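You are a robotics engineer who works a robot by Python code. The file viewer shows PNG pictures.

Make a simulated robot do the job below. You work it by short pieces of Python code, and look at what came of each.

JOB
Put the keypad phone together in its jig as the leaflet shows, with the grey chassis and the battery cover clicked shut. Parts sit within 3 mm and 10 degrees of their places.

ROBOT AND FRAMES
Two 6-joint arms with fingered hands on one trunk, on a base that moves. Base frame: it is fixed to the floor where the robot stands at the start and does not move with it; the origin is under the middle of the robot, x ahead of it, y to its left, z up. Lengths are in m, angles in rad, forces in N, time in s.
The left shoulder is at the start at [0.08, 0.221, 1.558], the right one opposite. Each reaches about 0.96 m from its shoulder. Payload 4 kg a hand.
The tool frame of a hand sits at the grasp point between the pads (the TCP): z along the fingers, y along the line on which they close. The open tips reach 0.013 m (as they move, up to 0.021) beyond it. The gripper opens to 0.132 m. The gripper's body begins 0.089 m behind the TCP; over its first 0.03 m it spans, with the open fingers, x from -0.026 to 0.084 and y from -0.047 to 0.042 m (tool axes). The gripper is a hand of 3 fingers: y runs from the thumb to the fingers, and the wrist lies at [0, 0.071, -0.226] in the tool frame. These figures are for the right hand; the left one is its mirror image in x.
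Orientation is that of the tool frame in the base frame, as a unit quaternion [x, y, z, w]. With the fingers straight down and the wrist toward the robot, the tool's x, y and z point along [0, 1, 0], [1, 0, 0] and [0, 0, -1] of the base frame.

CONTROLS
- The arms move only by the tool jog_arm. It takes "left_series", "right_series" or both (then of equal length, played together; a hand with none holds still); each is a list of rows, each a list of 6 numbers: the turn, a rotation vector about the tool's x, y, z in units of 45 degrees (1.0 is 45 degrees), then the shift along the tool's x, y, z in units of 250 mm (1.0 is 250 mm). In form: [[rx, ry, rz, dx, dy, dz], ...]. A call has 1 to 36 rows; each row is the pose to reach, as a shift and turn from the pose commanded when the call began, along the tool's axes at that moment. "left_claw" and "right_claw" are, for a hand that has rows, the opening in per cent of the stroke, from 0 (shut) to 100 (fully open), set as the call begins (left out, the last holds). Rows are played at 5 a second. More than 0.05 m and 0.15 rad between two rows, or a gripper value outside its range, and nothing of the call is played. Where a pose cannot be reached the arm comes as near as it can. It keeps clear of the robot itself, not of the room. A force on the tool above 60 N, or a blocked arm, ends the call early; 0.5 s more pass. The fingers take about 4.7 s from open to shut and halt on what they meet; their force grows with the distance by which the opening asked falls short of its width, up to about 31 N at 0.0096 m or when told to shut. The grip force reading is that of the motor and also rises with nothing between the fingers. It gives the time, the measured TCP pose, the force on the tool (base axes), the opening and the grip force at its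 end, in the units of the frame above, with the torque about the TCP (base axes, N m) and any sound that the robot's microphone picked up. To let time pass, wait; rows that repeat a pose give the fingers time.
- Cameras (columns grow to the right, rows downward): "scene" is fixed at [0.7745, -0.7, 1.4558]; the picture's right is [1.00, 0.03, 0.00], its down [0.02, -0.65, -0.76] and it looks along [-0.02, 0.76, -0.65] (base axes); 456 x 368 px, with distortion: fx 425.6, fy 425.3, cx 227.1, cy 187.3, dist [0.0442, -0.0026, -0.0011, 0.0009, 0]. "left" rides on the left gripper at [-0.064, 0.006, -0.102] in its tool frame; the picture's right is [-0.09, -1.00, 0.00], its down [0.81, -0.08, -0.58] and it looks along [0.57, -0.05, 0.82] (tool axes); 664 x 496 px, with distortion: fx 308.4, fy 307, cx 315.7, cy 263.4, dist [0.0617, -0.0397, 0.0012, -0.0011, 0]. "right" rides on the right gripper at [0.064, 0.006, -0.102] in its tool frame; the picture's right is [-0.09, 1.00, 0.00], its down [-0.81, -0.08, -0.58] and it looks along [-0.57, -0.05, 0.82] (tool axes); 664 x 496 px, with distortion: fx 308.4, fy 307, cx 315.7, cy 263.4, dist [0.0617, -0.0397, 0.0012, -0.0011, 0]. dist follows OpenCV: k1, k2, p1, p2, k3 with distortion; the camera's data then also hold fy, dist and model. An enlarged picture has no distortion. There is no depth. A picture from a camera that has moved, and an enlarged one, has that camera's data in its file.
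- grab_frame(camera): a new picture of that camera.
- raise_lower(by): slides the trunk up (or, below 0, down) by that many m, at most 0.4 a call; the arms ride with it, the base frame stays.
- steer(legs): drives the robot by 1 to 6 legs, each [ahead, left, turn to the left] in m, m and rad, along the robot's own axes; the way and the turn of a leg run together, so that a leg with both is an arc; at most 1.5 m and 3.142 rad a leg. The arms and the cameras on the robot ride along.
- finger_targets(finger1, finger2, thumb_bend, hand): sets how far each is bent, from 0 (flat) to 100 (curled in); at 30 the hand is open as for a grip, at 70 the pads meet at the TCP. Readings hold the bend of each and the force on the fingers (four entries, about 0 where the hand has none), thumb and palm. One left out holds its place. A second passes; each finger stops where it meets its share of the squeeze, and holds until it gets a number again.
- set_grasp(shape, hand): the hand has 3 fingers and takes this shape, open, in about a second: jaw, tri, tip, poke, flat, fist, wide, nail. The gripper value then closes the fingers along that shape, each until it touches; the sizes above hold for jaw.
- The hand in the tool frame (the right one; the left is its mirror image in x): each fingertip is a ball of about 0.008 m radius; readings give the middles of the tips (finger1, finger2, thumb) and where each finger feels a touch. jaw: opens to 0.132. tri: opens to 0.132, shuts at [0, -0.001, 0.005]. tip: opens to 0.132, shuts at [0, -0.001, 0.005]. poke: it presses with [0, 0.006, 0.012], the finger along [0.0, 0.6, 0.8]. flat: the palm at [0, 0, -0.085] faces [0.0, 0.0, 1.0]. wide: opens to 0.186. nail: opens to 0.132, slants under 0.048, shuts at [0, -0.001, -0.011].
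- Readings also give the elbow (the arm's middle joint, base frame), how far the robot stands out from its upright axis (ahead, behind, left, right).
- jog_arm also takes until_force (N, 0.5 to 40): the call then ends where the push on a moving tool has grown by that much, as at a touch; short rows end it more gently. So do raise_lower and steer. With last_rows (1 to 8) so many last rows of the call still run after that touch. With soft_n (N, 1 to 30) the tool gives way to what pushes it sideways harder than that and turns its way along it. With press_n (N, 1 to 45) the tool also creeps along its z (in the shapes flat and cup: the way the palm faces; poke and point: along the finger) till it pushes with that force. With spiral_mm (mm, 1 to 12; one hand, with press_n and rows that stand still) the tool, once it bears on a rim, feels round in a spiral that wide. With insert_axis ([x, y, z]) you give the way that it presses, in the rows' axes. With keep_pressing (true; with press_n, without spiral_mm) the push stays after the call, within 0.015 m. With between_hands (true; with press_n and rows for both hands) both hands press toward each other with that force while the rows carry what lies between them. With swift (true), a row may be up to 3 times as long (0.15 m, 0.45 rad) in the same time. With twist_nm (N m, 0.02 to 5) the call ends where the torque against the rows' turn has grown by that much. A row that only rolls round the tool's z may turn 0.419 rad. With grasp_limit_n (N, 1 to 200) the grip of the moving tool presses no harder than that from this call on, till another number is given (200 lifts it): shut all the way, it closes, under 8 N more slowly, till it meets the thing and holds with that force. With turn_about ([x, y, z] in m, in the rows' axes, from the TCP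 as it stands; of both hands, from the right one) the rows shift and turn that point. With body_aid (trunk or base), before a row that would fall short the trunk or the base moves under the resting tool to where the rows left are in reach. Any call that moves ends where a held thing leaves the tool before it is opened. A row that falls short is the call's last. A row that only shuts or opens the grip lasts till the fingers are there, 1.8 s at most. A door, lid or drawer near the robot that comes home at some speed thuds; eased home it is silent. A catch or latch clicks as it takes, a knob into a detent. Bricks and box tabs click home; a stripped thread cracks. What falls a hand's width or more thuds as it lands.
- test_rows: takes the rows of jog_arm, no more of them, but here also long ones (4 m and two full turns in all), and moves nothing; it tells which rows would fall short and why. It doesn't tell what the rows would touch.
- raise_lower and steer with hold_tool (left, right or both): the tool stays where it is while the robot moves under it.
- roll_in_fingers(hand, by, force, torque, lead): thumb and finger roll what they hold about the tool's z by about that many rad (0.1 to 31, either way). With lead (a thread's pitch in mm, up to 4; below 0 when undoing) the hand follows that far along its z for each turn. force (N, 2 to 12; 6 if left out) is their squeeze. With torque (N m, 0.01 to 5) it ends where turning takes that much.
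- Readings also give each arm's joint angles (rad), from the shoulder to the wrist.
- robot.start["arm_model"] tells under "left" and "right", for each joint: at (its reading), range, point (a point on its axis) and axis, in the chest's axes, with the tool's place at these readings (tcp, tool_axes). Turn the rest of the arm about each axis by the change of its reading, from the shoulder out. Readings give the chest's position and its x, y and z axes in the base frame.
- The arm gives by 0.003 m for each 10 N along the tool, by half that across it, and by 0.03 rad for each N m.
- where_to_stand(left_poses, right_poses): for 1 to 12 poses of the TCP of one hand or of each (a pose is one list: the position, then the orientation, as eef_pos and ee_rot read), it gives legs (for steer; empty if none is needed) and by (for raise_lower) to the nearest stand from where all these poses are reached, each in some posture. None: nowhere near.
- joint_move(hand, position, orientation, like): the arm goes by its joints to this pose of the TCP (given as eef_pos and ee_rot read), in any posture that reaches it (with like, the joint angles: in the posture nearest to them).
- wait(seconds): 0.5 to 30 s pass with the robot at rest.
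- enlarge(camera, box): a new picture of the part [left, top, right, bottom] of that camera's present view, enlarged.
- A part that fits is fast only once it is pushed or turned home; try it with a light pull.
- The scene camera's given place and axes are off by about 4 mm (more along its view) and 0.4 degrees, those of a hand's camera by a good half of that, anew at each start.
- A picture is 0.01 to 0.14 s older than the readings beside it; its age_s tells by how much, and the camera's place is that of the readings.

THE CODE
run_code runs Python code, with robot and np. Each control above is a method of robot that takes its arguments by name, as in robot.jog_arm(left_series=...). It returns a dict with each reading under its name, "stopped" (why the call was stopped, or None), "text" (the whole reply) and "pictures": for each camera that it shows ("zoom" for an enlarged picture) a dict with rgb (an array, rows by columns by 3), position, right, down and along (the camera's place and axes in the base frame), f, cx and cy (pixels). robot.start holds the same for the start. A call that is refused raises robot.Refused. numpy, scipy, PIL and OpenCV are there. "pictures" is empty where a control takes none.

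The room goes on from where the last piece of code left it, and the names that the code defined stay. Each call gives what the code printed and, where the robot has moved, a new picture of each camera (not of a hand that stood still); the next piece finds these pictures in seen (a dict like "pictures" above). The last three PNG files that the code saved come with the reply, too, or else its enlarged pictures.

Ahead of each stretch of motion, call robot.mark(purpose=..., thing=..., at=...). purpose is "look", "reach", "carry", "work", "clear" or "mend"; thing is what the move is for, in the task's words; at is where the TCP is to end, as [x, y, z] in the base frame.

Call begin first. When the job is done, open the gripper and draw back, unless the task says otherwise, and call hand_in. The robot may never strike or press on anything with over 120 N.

Request:
begin()

```text
The code runs in /workdir/runs/start0.
clock: 0.0
left_eef_pos: [0.638, 0.2371, 0.9856]
left_ee_rot: [0.707, 0.707, -0.001, 0.0]
left_force: [0.1, -0.7, 0.4]
left_ft_torque: [-0.04, -0.05, 0.02]
left_gripper_width: 0.1322
left_finger_force: 0.0
left_shape: jaw
left_bend: [30.0, 30.0, 30.0]
left_finger forces: [0.0, 0.0, 0.1, 0.0, 0.1, 0.0]
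left_fingertips: [[-0.0115, 0.0739, 0.0046], [0.0119, 0.0742, 0.0046], [-0.0003, -0.0755, 0.0041]]
left_joint angles: [0.028, 0.831, 0.0, 0.494, -0.019, -2.021, -0.03]
left_elbow: [0.383, 0.2286, 1.3346]
right_eef_pos: [0.6003, -0.2218, 0.9417]
right_ee_rot: [0.707, 0.708, 0.0, -0.001]
right_force: [-0.2, 0.4, 0.5]
right_ft_torque: [-0.02, 0.01, 0.02]
right_gripper_width: 0.1316
right_finger_force: 0.1
right_shape: jaw
right_bend: [30.0, 30.0, 30.0]
right_finger forces: [0.1, 0.1, 0.0, 0.0, 0.1, 0.0]
right_fingertips: [[0.0117, 0.0746, 0.0046], [-0.0117, 0.0742, 0.0047], [0.0, -0.0743, 0.0034]]
right_joint angles: [0.0, 0.675, 0.0, 0.653, 0.0, -2.025, 0.0]
right_elbow: [0.3454, -0.2209, 1.2919]
trunk travel left (down, up): [-0.811, 0.029]
robot x, y, heading: [0.0002, -0.0012, -0.004]
stands out: [0.765, 0.29, 0.295, 0.292]
chest position: [0.0058, -0.0005, 1.5563]
chest axes: [[1.0, 0.0, -0.0038], [0.0, 1.0, 0.0], [0.0038, 0.0, 1.0]]
at 0 s; pictures: scene, right, left
```

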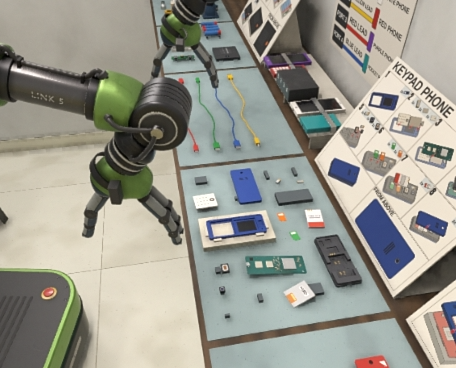

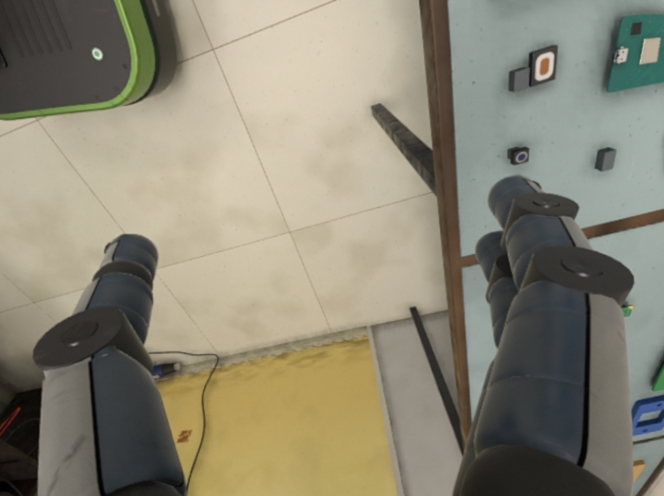

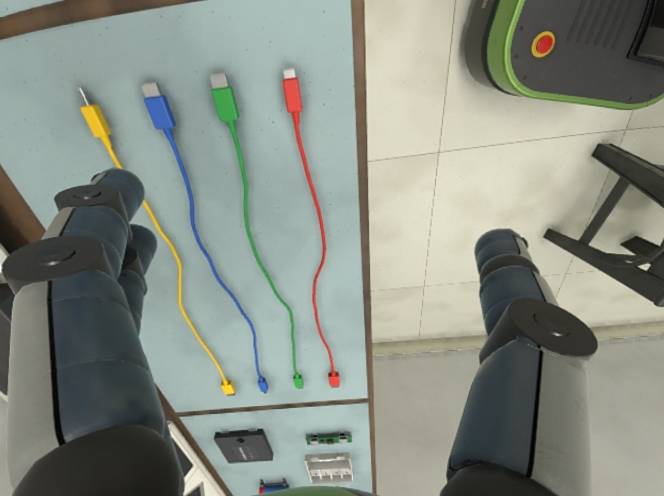

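```python
from PIL import Image
import cv2
def sv(p,name,scale=1):
    im=Image.fromarray(p['rgb'] if isinstance(p,dict) else p)
    if scale!=1: im=im.resize((int(im.width*scale),int(im.height*scale)),Image.LANCZOS)
    im.save(name)
r=robot.enlarge(camera='scene',box=[310,50,456,300])
print(r['text']); p=r['pictures']['zoom']; print({k:(v if k!='rgb' else v.shape) for k,v in p.items()})
sv(p,'a.png')
r=robot.enlarge(camera='scene',box=[180,150,380,330]); sv(r['pictures']['zoom'],'b.png')
print(robot.start.keys()); print(robot.start['arm_model'])
```

```text
1.50 times; it has an f, cx and cy of its own
{'position': array([ 0.7745, -0.7   ,  1.4558]), 'right': array([0.9996, 0.0274, 0.    ]), 'down': array([ 0.0177, -0.6456, -0.7635]), 'along': array([-0.0209,  0.7632, -0.6458]), 'f': 637.4, 'cx': 113.9, 'cy': 204.1, 'age_s': 0.037, 'rgb': (373, 456, 3)}
dict_keys(['stopped', 'text', 'clock', 'left_eef_pos', 'left_ee_rot', 'left_force', 'left_ft_torque', 'left_gripper_width', 'left_finger_force', 'left_shape', 'left_bend', 'left_finger forces', 'left_fingertips', 'left_joint angles', 'left_elbow', 'right_eef_pos', 'right_ee_rot', 'right_force', 'right_ft_torque', 'right_gripper_width', 'right_finger_force', 'right_shape', 'right_bend', 'right_finger forces', 'right_fingertips', 'right_joint angles', 'right_elbow', 'trunk travel left (down, up)', 'robot x, y, heading', 'stands out', 'chest position', 'chest axes', 'pictures', 'arm_model'])
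{'left': {'at': [0.02758, 0.83113, 0.0, 0.4948, -0.0199, -2.02127, -0.03002], 'range': [[-1.8675, 1.8675], [-1.15192, 2.16421], [0.0, 0.0], [0.03491, 2.56563], [-2.86234, 2.86234], [-2.00713, 2.00713], [-3.00197, 3.00197]], 'point': [[0.0738, 0.2207, 0.104], [0.0742, 0.2208, 0.0004], [0.1575, 0.2231, -0.0751], [0.3775, 0.2291, -0.2231], [0.4746, 0.2318, -0.2861], [0.7004, 0.238, -0.3417], [0.6557, 0.238, -0.3956]], 'axis': [[-0.0038, 0.0, 1.0], [0.0276, -0.9996, 0.0001], [0.0, 0.0, 0.0], [0.0276, -0.9996, 0.0001], [-0.9707, -0.0268, 0.2388], [0.0229, -0.9996, -0.0193], [0.638, -0.0003, 0.7701]], 'slides': [False, False, False, False, False, False, False], 'tcp': [0.6311, 0.2381, -0.5677], 'tool_axes': [[0.0003, 1.0, 0.0001], [1.0, -0.0003, 0.0063], [0.0063, 0.0001, -1.0]]}, 'right': {'at': [0.0, 0.67579, 0.0, 0.65223, 0.0, -2.02371, 0.0], 'range': [[-1.8675, 1.8675], [-1.15192, 2.16421], [0.0, 0.0], [0.03491, 2.56563], [-2.86234, 2.86234], [-2.00713, 2.00713], [-3.00197, 3.00197]], 'point': [[0.0738, -0.2209, 0.104], [0.0742, -0.2209, 0.0004], [0.1449, -0.2209, -0.0871], [0.3393, -0.2209, -0.2674], [0.4367, -0.2209, -0.3302], [0.6627, -0.2209, -0.3852], [0.618, -0.2209, -0.4391]], 'axis': [[0.0038, 0.0, -1.0], [0.0, -1.0, 0.0], [0.0, 0.0, 0.0], [0.0, -1.0, 0.0], [0.9716, 0.0, -0.2366], [0.0, -1.0, 0.0], [-0.638, 0.0, -0.7701]], 'slides': [False, False, False, False, False, False, False], 'tcp': [0.5934, -0.2209, -0.6113], 'tool_axes': [[0.0, 1.0, 0.0], [1.0, 0.0, 0.0063], [0.0063, 0.0, -1.0]]}}
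at 0 s; pictures: a.png, b.png
```

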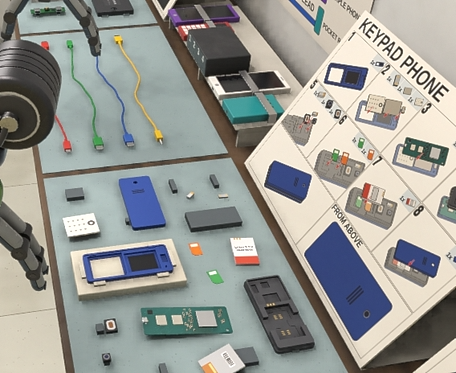

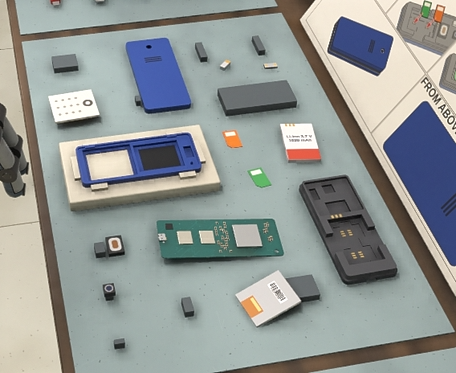

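```python
def mosaic(cam,box,z=6,W=None):
    # box in undistorted px (approx)
    base=robot.grab_frame(camera=cam)['pictures'][cam]
    H0,W0=base['rgb'].shape[:2]
    f,cx,cy=base['f'],base['cx'],base['cy']
    l,t,r_,b=box
    out=np.zeros((int((b-t)*z),int((r_-l)*z),3),np.uint8)
    tw,th=W0/z,H0/z
    nx=int(np.ceil((r_-l)/(tw*0.85))); ny=int(np.ceil((b-t)/(th*0.85)))
    uu,vv=np.meshgrid(np.arange(out.shape[1]),np.arange(out.shape[0]))
    F=f*z; CX=(cx-l)*z; CY=(cy-t)*z
    d=((uu-CX)/F)[...,None]*base['right']+((vv-CY)/F)[...,None]*base['down']+base['along']
    best=np.full(out.shape[:2],-1e9)
    for i in range(nx):
        for j in range(ny):
            x0=l+(i+.5)*(r_-l)/nx-tw/2; y0=t+(j+.5)*(b-t)/ny-th/2
            x0=min(max(x0,0),W0-tw); y0=min(max(y0,0),H0-th)
            p=robot.enlarge(camera=cam,box=[int(round(x0)),int(round(y0)),int(round(x0+tw)),int(round(y0+th))])['pictures']['zoom']
            zz=d@p['along']; u=d@p['right']/zz*p['f']+p['cx']; v=d@p['down']/zz*p.get('fy',p['f'])+p['cy']
            h,w=p['rgb'].shape[:2]
            m=np.minimum(np.minimum(u,w-1-u),np.minimum(v,h-1-v))
            im=cv2.remap(p['rgb'],u.astype(np.float32),v.astype(np.float32),cv2.INTER_CUBIC)
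            k=(m>best)&(m>=0); out[k]=im[k]; best[k]=m[k]
    return dict(rgb=out,position=base['position'],right=base['right'],down=base['down'],along=base['along'],f=F,cx=CX,cy=CY)
M1=mosaic('scene',[310,50,456,300]); sv(M1,'a.png')
M2=mosaic('scene',[180,155,380,335]); sv(M2,'b.png')
```

```text
at 0 s; pictures: a.png, b.png
```

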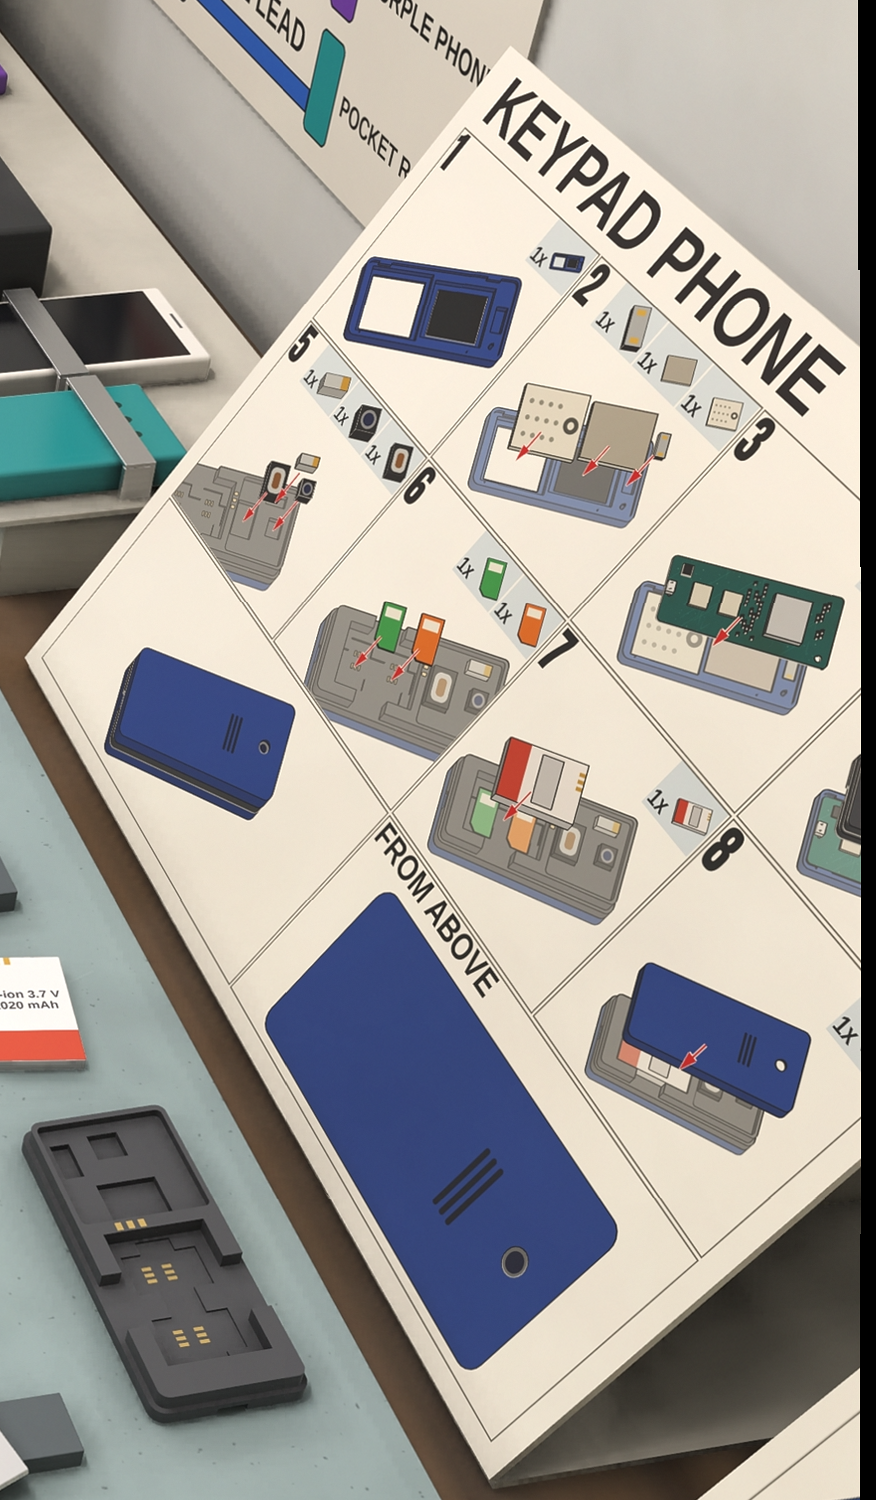

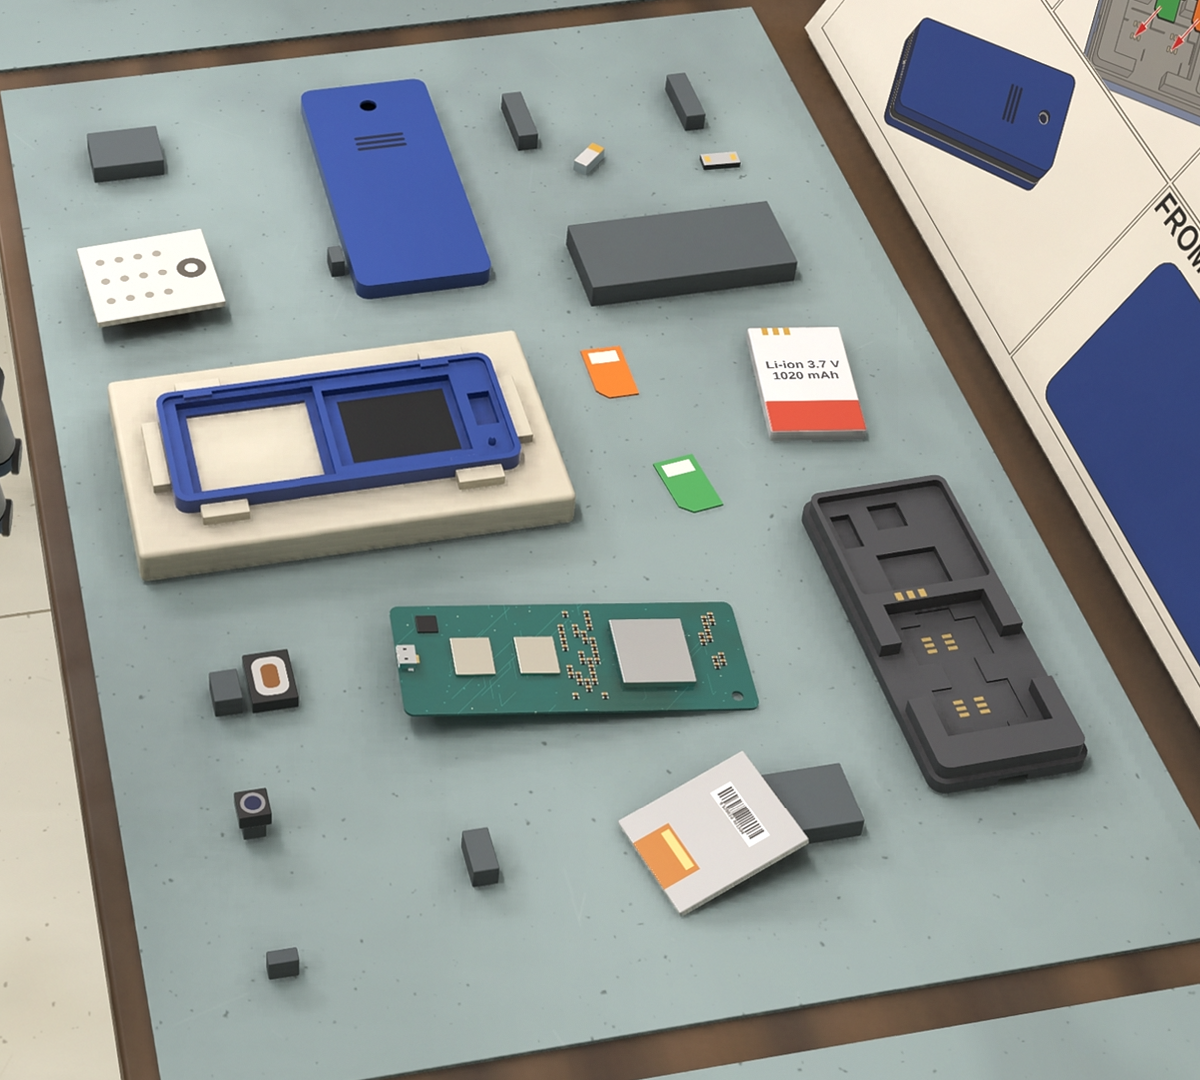

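```python
src=np.float32([[465,128],[765,410],[571,622],[315,320]])
# use long baseline points: top-left of grid, bottom-left, bottom-right corner, 
im=M1['rgb']
sv(im[250:760,330:860],'a.png',2.2)
sv(im[320:950,150:740],'b.png',2.2)
```

```text
at 0 s; pictures: a.png, b.png
```

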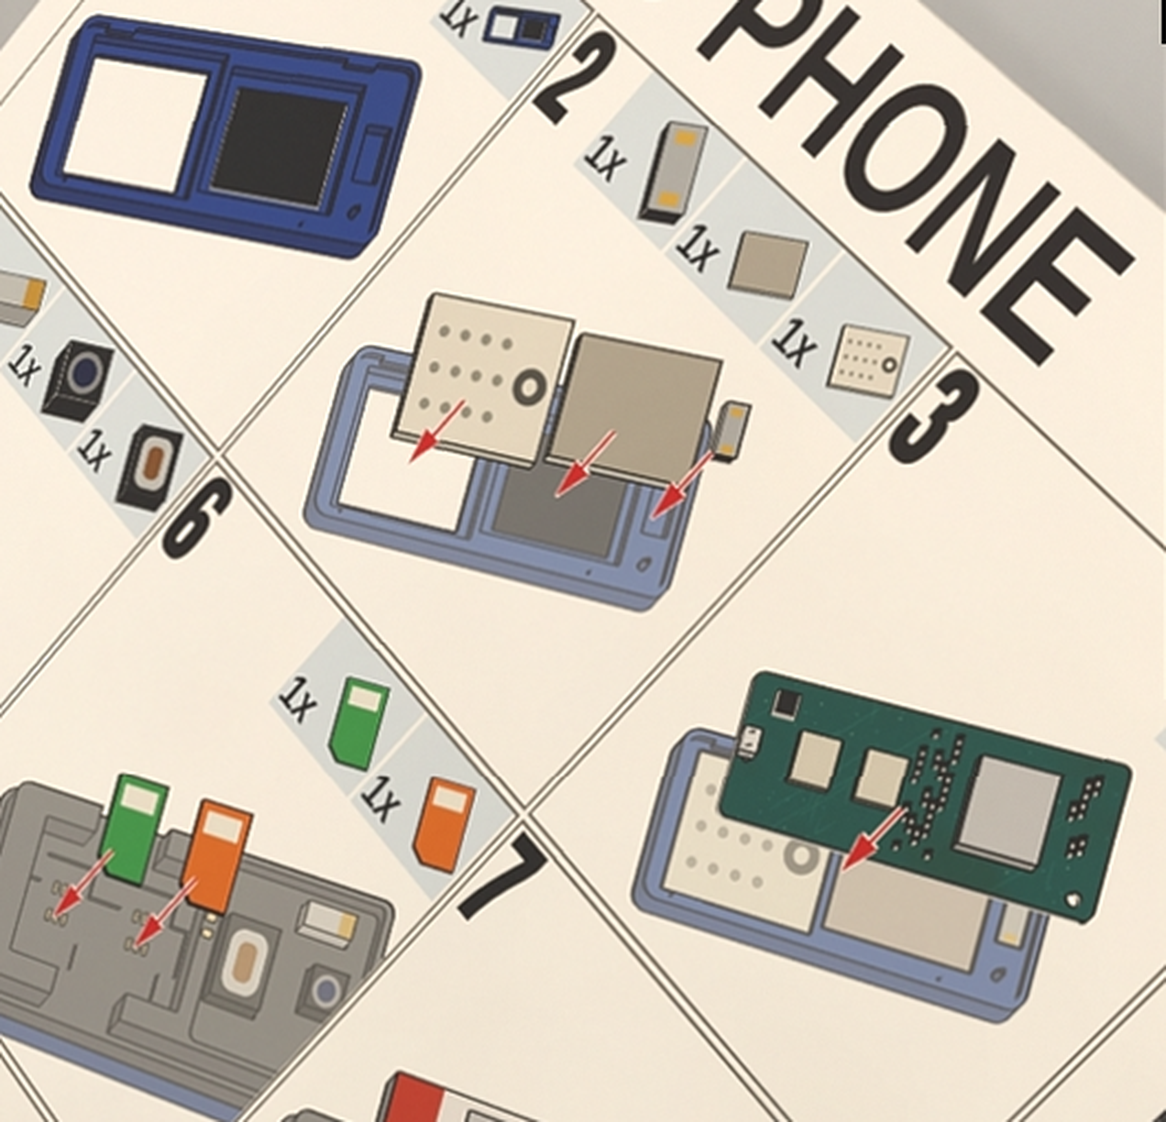

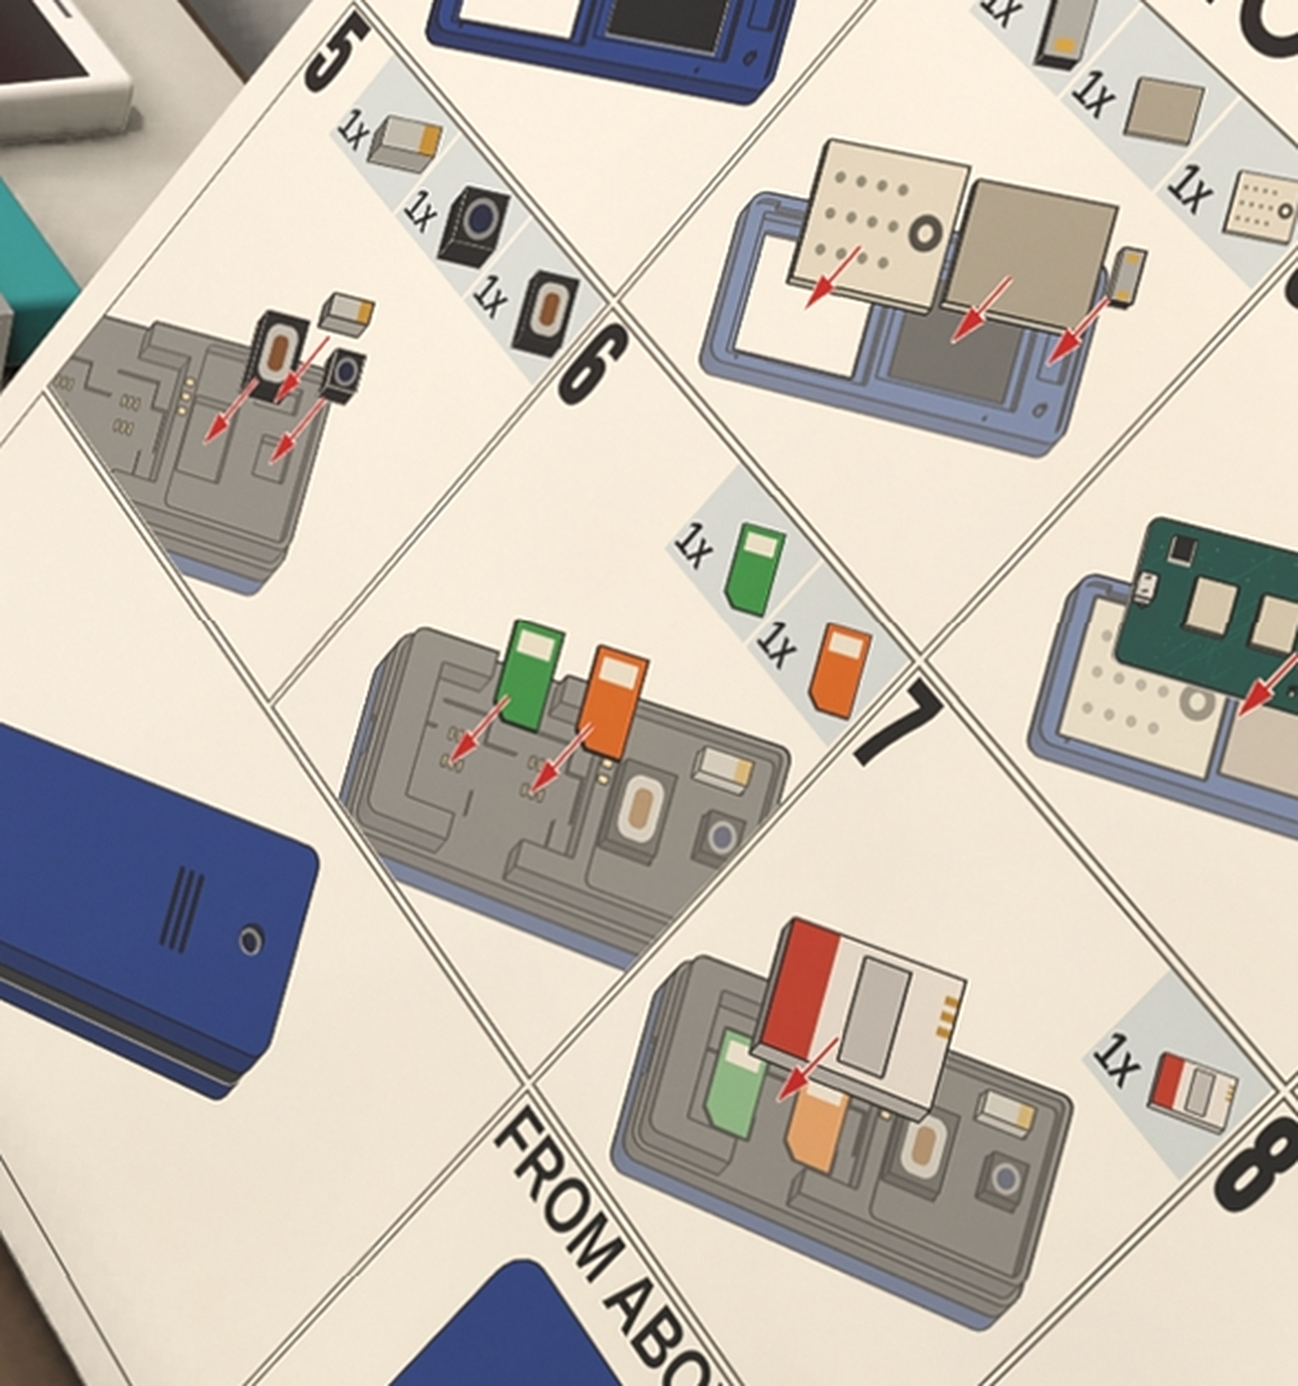

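```python
from scipy.spatial.transform import Rotation as Rot, Slerp
R0=mosaic('right',[440,0,664,260],z=4); sv(R0,'a.png')
sv(M2['rgb'][40:560,0:620],'b.png',2)
sv(M2['rgb'][40:560,480:1100],'c.png',2)
p=robot.grab_frame(camera='right')['pictures']['right']; print({k:(v if k!='rgb' else v.shape) for k,v in p.items()})
p=robot.enlarge(camera='right',box=[500,20,610,103])['pictures']['zoom']; print({k:(v if k!='rgb' else v.shape) for k,v in p.items()})
```

```text
{'position': array([ 0.6065, -0.1563,  1.0441]), 'right': array([ 0.9957, -0.0925, -0.0014]), 'down': array([-0.0749, -0.8149,  0.5747]), 'along': array([-0.0543, -0.5722, -0.8183]), 'f': 308.4, 'cx': 315.7, 'cy': 263.4, 'fy': 307.0, 'dist': array([ 0.0617, -0.0397,  0.0012, -0.0011,  0.    ]), 'model': 'radial', 'age_s': 0.021, 'rgb': (496, 664, 3)}
{'position': array([ 0.6065, -0.1563,  1.0441]), 'right': array([ 0.9957, -0.0925, -0.0014]), 'down': array([-0.0749, -0.8149,  0.5747]), 'along': array([-0.0543, -0.5722, -0.8183]), 'f': 1744.4, 'cx': -1016.3, 'cy': 1392.1, 'age_s': 0.021, 'rgb': (498, 664, 3)}
at 0 s; pictures: a.png, b.png, c.png
```

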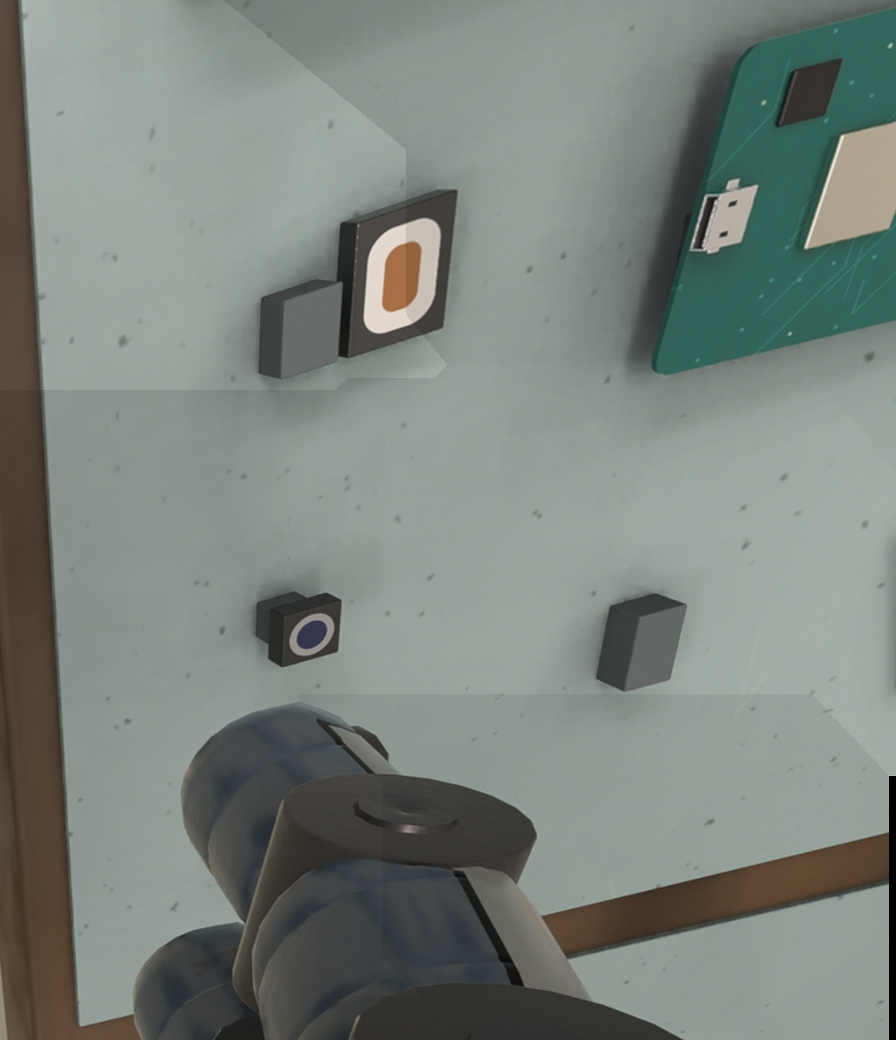

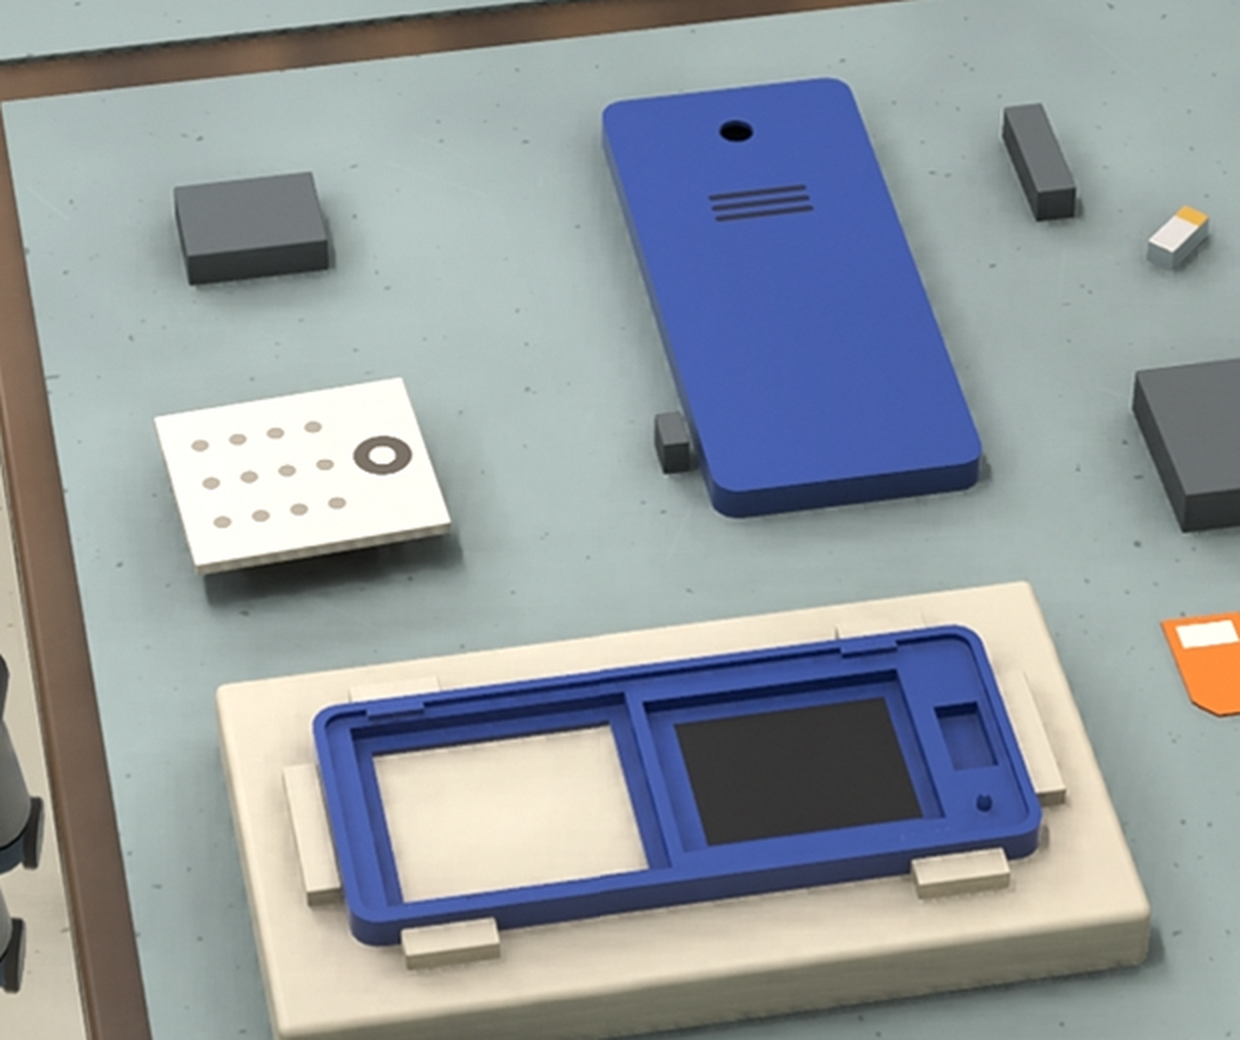

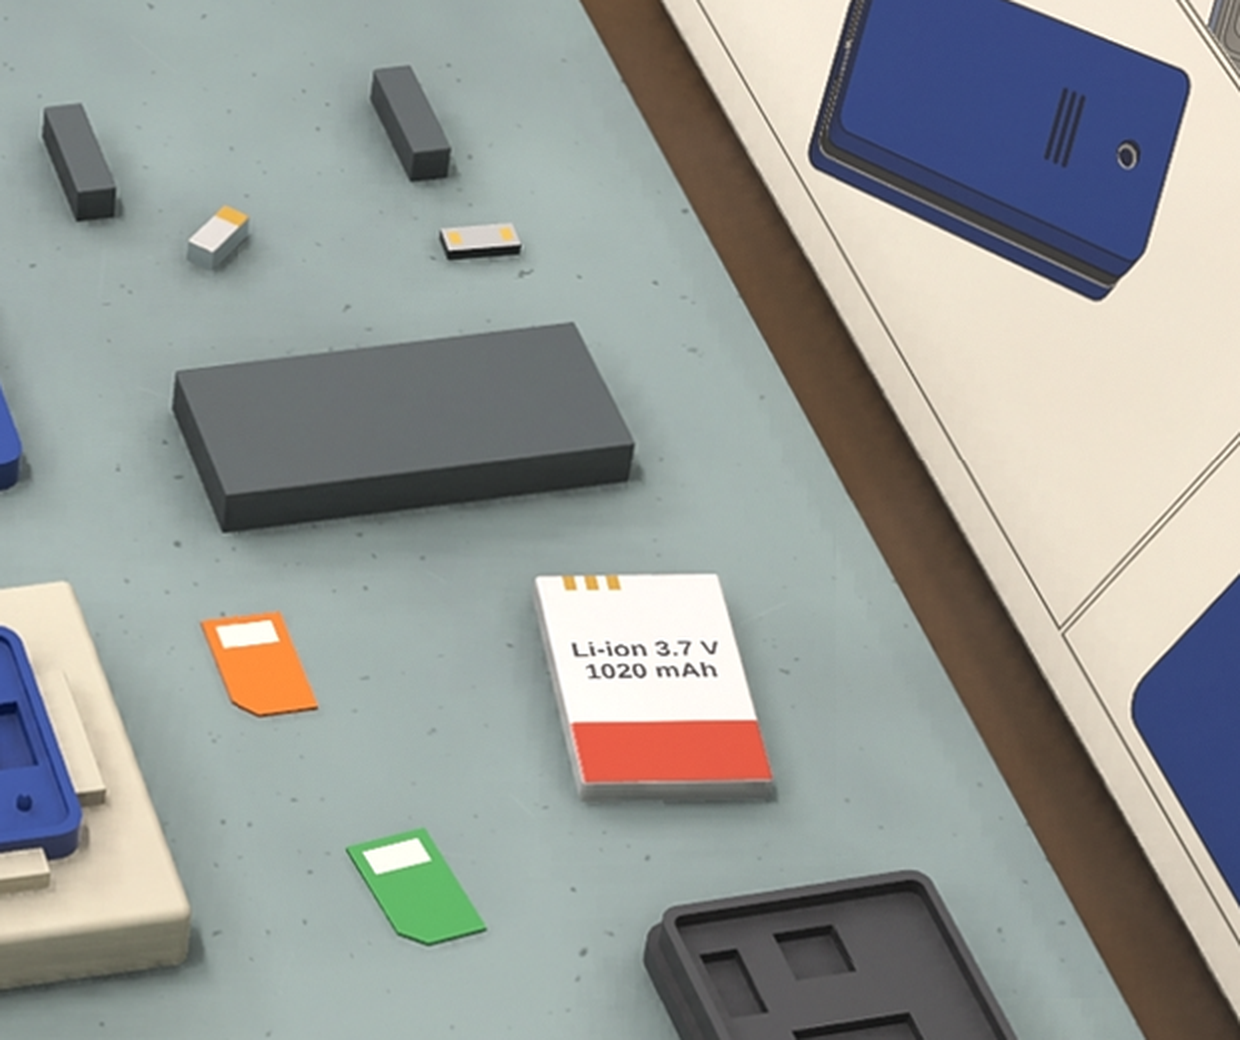

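```python
def ray(p,uv):
    u,v=uv
    if 'dist' in p:
        K=np.array([[p['f'],0,p['cx']],[0,p['fy'],p['cy']],[0,0,1.]])
        x,y=cv2.undistortPoints(np.array([[[u,v]]],float),K,np.array(p['dist']))[0,0]
    else: x,y=(u-p['cx'])/p['f'],(v-p['cy'])/p['f']
    d=x*np.array(p['right'])+y*np.array(p['down'])+np.array(p['along']); return np.array(p['position']),d/np.linalg.norm(d)
def onz(p,uv,z):
    o,d=ray(p,uv); return o+d*(z-o[2])/d[2]
def tri(*obs):
    A=np.zeros((3,3));b=np.zeros(3);L=[]
    for p,uv in obs:
        o,d=ray(p,uv);P=np.eye(3)-np.outer(d,d);A+=P;b+=P@o;L.append((P,o))
    x=np.linalg.solve(A,b); return x,[np.linalg.norm(P@(x-o)) for P,o in L]
def proj(p,X):
    d=np.asarray(X,float)-p['position']; z=d@p['along']; x=d@p['right']/z; y=d@p['down']/z
    if 'dist' in p:
        k1,k2,p1,p2,k3=p['dist']; r2=x*x+y*y; s=1+k1*r2+k2*r2*r2
        x,y=x*s+2*p1*x*y+p2*(r2+2*x*x), y*s+p1*(r2+2*y*y)+2*p2*x*y
    return np.stack([x*p['f']+p['cx'],y*p.get('fy',p['f'])+p['cy']],-1)
np.set_printoptions(precision=4,suppress=True)
for a,b in [((243,654),(356,222)),((288,649),(457,190)),((298,697),(443,327)),((250,702),(348,357)),((253,802),(312,634)),((427,623),(811,92)),((454,674),(808,247)),((486,828),(686,603))]:
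    print(tri((M2,a),(R0,b)))
def ortho(p,c,half,z,res=0.0002,yaw=0.0):
    # top view: image right = -y (rotated by yaw), image up = +x
    hx,hy=(half,half) if np.isscalar(half) else half
    nu=int(round(2*hy/res)); nv=int(round(2*hx/res))
    uu,vv=np.meshgrid(np.arange(nu),np.arange(nv))
    ex=np.array([np.cos(yaw),np.sin(yaw),0]);ey=np.array([-np.sin(yaw),np.cos(yaw),0])
    X=np.array([c[0],c[1],z])+((hx-vv*res))[...,None]*ex+((hy-uu*res))[...,None]*ey
    q=proj(p,X).astype(np.float32)
    return cv2.remap(p['rgb'],q[...,0],q[...,1],cv2.INTER_CUBIC)
L0=robot.grab_frame(camera='left')['pictures']['left']
S0=robot.grab_frame(camera='scene')['pictures']['scene']
sv(M2['rgb'][460:1000,600:1120],'a.png',2.2)
sv(M2['rgb'][580:1080,130:700],'b.png',2.2)
```

```text
(array([ 0.7438, -0.1709,  0.81  ]), [np.float64(0.0045077050273900484), np.float64(0.004507705027389996)])
(array([ 0.7584, -0.1681,  0.8095]), [np.float64(0.004389227711186502), np.float64(0.00438922771118653)])
(array([ 0.7622, -0.1873,  0.8097]), [np.float64(0.004110294336526069), np.float64(0.004110294336526098)])
(array([ 0.7471, -0.1903,  0.8108]), [np.float64(0.003951828508590242), np.float64(0.003951828508590367)])
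(array([ 0.7495, -0.2339,  0.8184]), [np.float64(0.004077822208600822), np.float64(0.004077822208600662)])
(array([ 0.8036, -0.1602,  0.8139]), [np.float64(0.004349254018058666), np.float64(0.004349254018058956)])
(array([ 0.8121, -0.1807,  0.8143]), [np.float64(0.0038334863807000723), np.float64(0.0038334863806997518)])
(array([ 0.8203, -0.2368,  0.8117]), [np.float64(0.0038445766861324063), np.float64(0.00384457668613236)])
at 0 s; pictures: a.png, b.png
```

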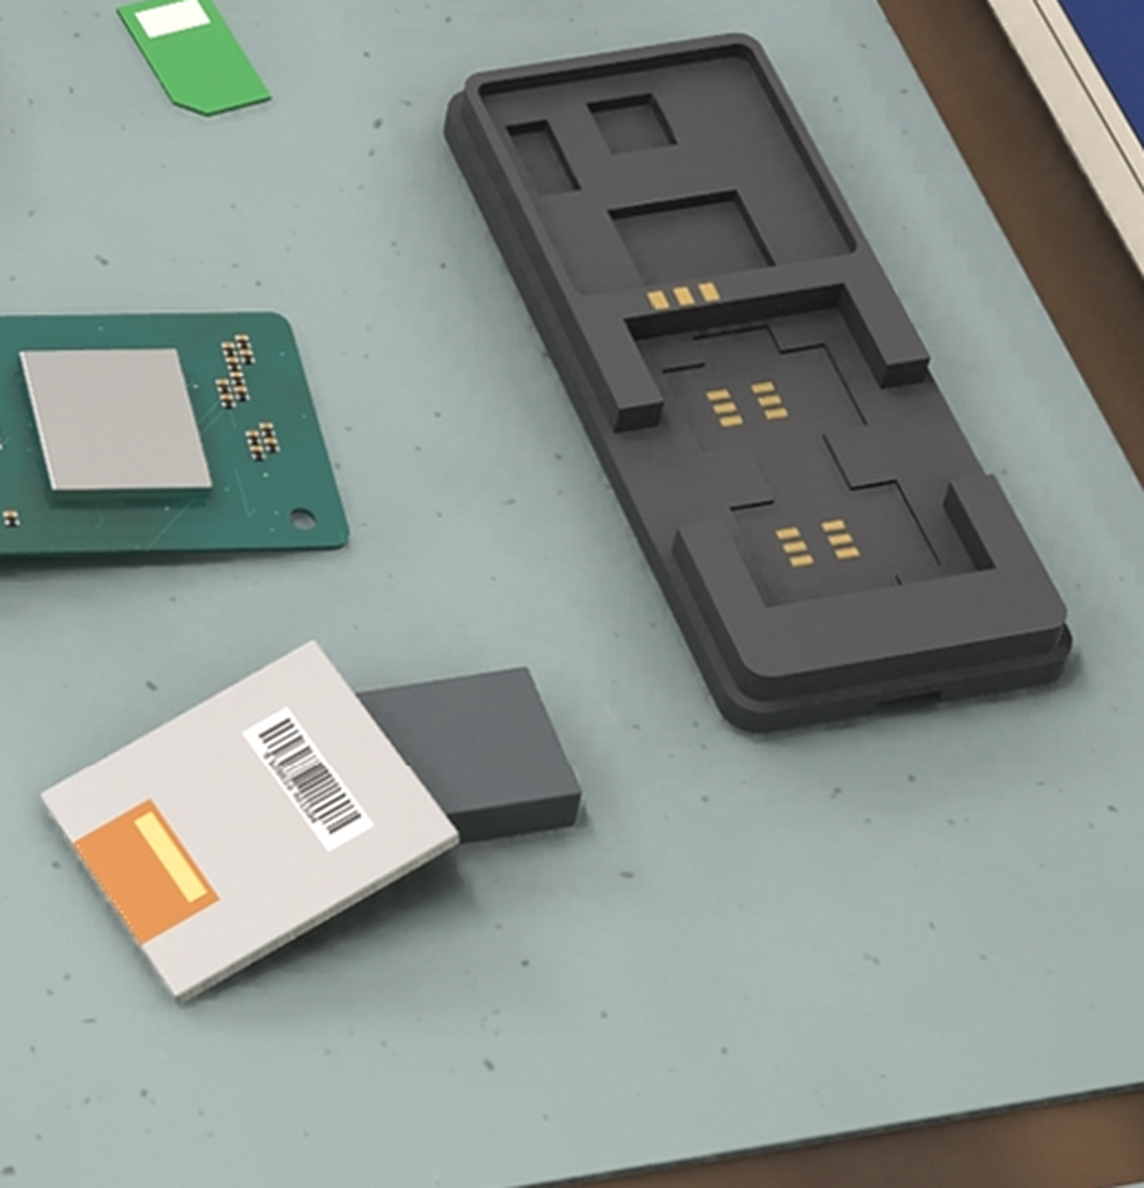

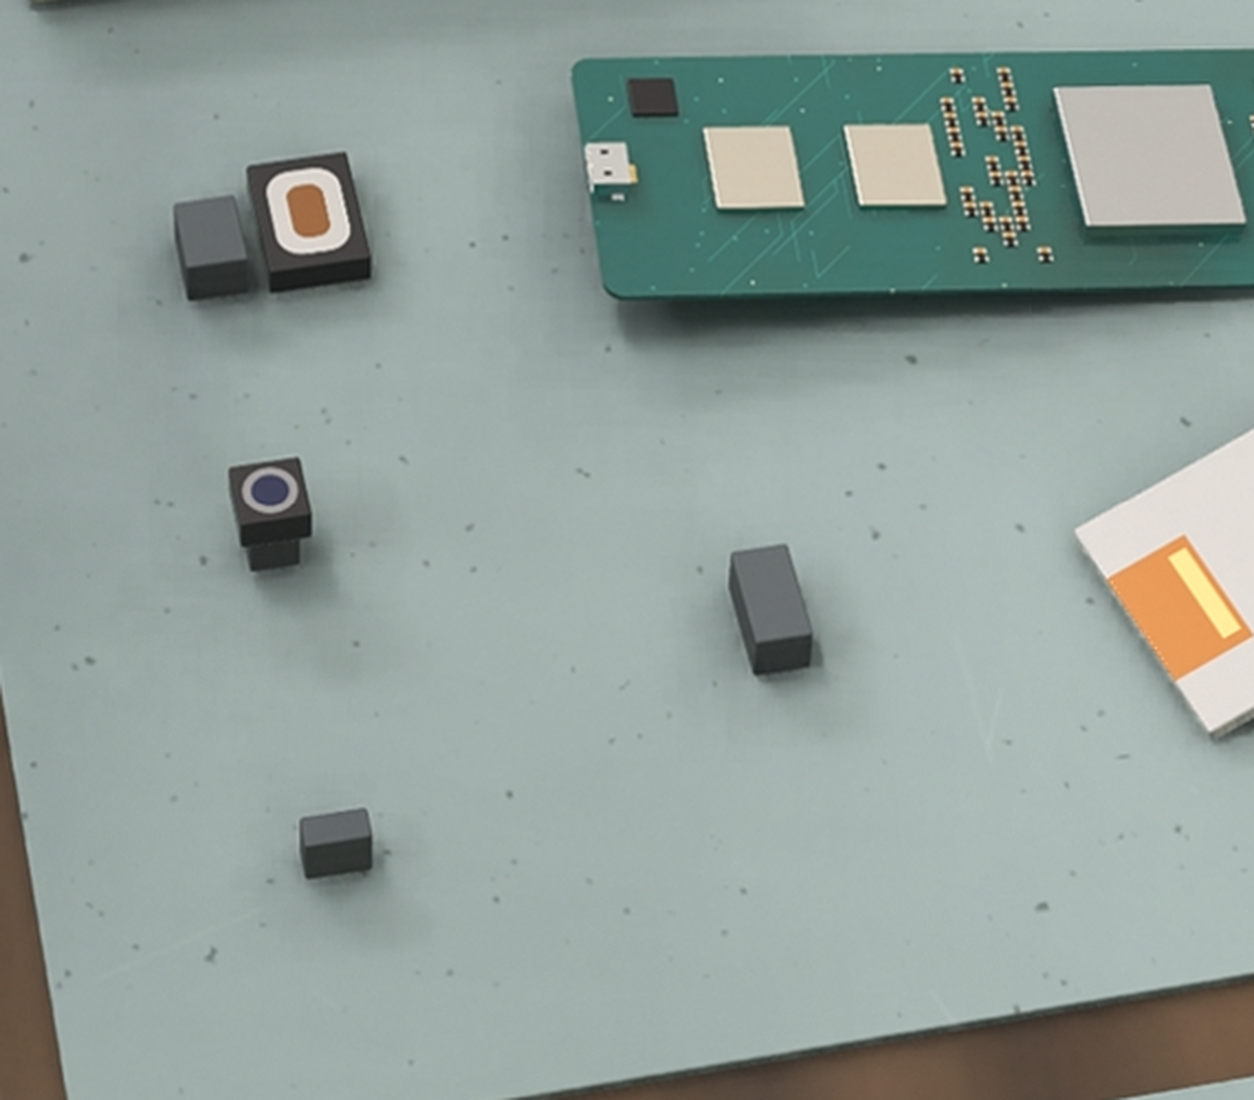

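```python
def grid(im,c,half,res,step=0.01,lab=2):
    im=im.copy(); hx,hy=(half,half) if np.isscalar(half) else half
    ov=im.copy()
    for k in range(int(np.ceil((c[0]-hx)/step)),int((c[0]+hx)/step)+1):
        v=int(round((c[0]+hx-k*step)/res)); cv2.line(ov,(0,v),(im.shape[1],v),(255,0,0),1)
        if k%lab==0: cv2.putText(im,'%.0f'%(k*step*1000),(2,v-2),0,0.45,(255,255,0),1);cv2.putText(ov,'%.0f'%(k*step*1000),(2,v-2),0,0.45,(255,255,0),1)
    for k in range(int(np.ceil((c[1]-hy)/step)),int(np.floor((c[1]+hy)/step))+1):
        u=int(round((c[1]+hy-k*step)/res)); cv2.line(ov,(u,0),(u,im.shape[0]),(255,0,0),1)
        if k%lab==0: cv2.putText(im,'%.0f'%(k*step*1000),(u+2,12),0,0.45,(255,255,0),1);cv2.putText(ov,'%.0f'%(k*step*1000),(u+2,12),0,0.45,(255,255,0),1)
    return cv2.addWeighted(im,0.7,ov,0.3,0)
c=(0.86,-0.07);h=(0.22,0.26)
sv(grid(ortho(M2,c,h,0.81,0.0004),c,h,0.0004,0.02,2),'a.png')
AM=robot.start['arm_model']
def fk(hand,q):
    m=AM[hand]; R=np.eye(3); t=np.zeros(3); pts=[]
    for i in range(7):
        a=np.array(m['axis'][i]); p=np.array(m['point'][i]); pts.append(R@p+t)
        if np.linalg.norm(a)<.5: continue
        Ri=Rot.from_rotvec(a/np.linalg.norm(a)*(q[i]-m['at'][i])).as_matrix()
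        t=t+R@(p-Ri@p); R=R@Ri
    return R@np.array(m['tcp'])+t, R@np.array(m['tool_axes']).T, pts
def Rpsi(deg):
    a=np.radians(deg); y=np.array([np.cos(a),np.sin(a),0]); z=np.array([0,0,-1.]); return np.stack([np.cross(y,z),y,z],1)
from scipy.optimize import least_squares
def ik(hand,p,R,q0=None):
    m=AM[hand]; idx=[0,1,3,4,5,6]; lo=np.array(m['range'])[idx,0]; hi=np.array(m['range'])[idx,1]
    q0=np.array(m['at'] if q0 is None else q0,float)
    def f(x):
        q=q0.copy(); q[idx]=x; P,RR,_=fk(hand,q); return np.r_[(P-p)*5,Rot.from_matrix(RR@R.T).as_rotvec()]
    s=least_squares(f,np.clip(q0[idx],lo+1e-3,hi-1e-3),bounds=(lo,hi)); q=q0.copy(); q[idx]=s.x
    return q,np.linalg.norm(s.fun)
for dz in (-0.76,-0.70,-0.64,-0.58,-0.52):
  for psi in (10,-30,-85):
    ok=[round(x,2) for x in np.arange(0.15,0.8,0.04) if ik('right',np.array([x,-0.22,dz]),Rpsi(psi))[1]<2e-3]
    print(dz,psi,(ok[0],ok[-1],len(ok)) if ok else None)
sv(S0,'b.png',2.5)
```

```text
-0.76 10 (np.float64(0.15), np.float64(0.47), 9)
-0.76 -30 (np.float64(0.15), np.float64(0.47), 9)
-0.76 -85 (np.float64(0.15), np.float64(0.51), 10)
-0.7 10 (np.float64(0.15), np.float64(0.51), 3)
-0.7 -30 (np.float64(0.15), np.float64(0.55), 7)
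-0.7 -85 (np.float64(0.15), np.float64(0.59), 12)
-0.64 10 (np.float64(0.59), np.float64(0.59), 1)
-0.64 -30 (np.float64(0.55), np.float64(0.59), 2)
-0.64 -85 (np.float64(0.15), np.float64(0.63), 13)
-0.58 10 (np.float64(0.63), np.float64(0.63), 1)
-0.58 -30 (np.float64(0.63), np.float64(0.63), 1)
-0.58 -85 (np.float64(0.15), np.float64(0.67), 14)
-0.52 10 None
-0.52 -30 (np.float64(0.67), np.float64(0.67), 1)
-0.52 -85 (np.float64(0.47), np.float64(0.71), 7)
at 0 s; pictures: a.png, b.png
```

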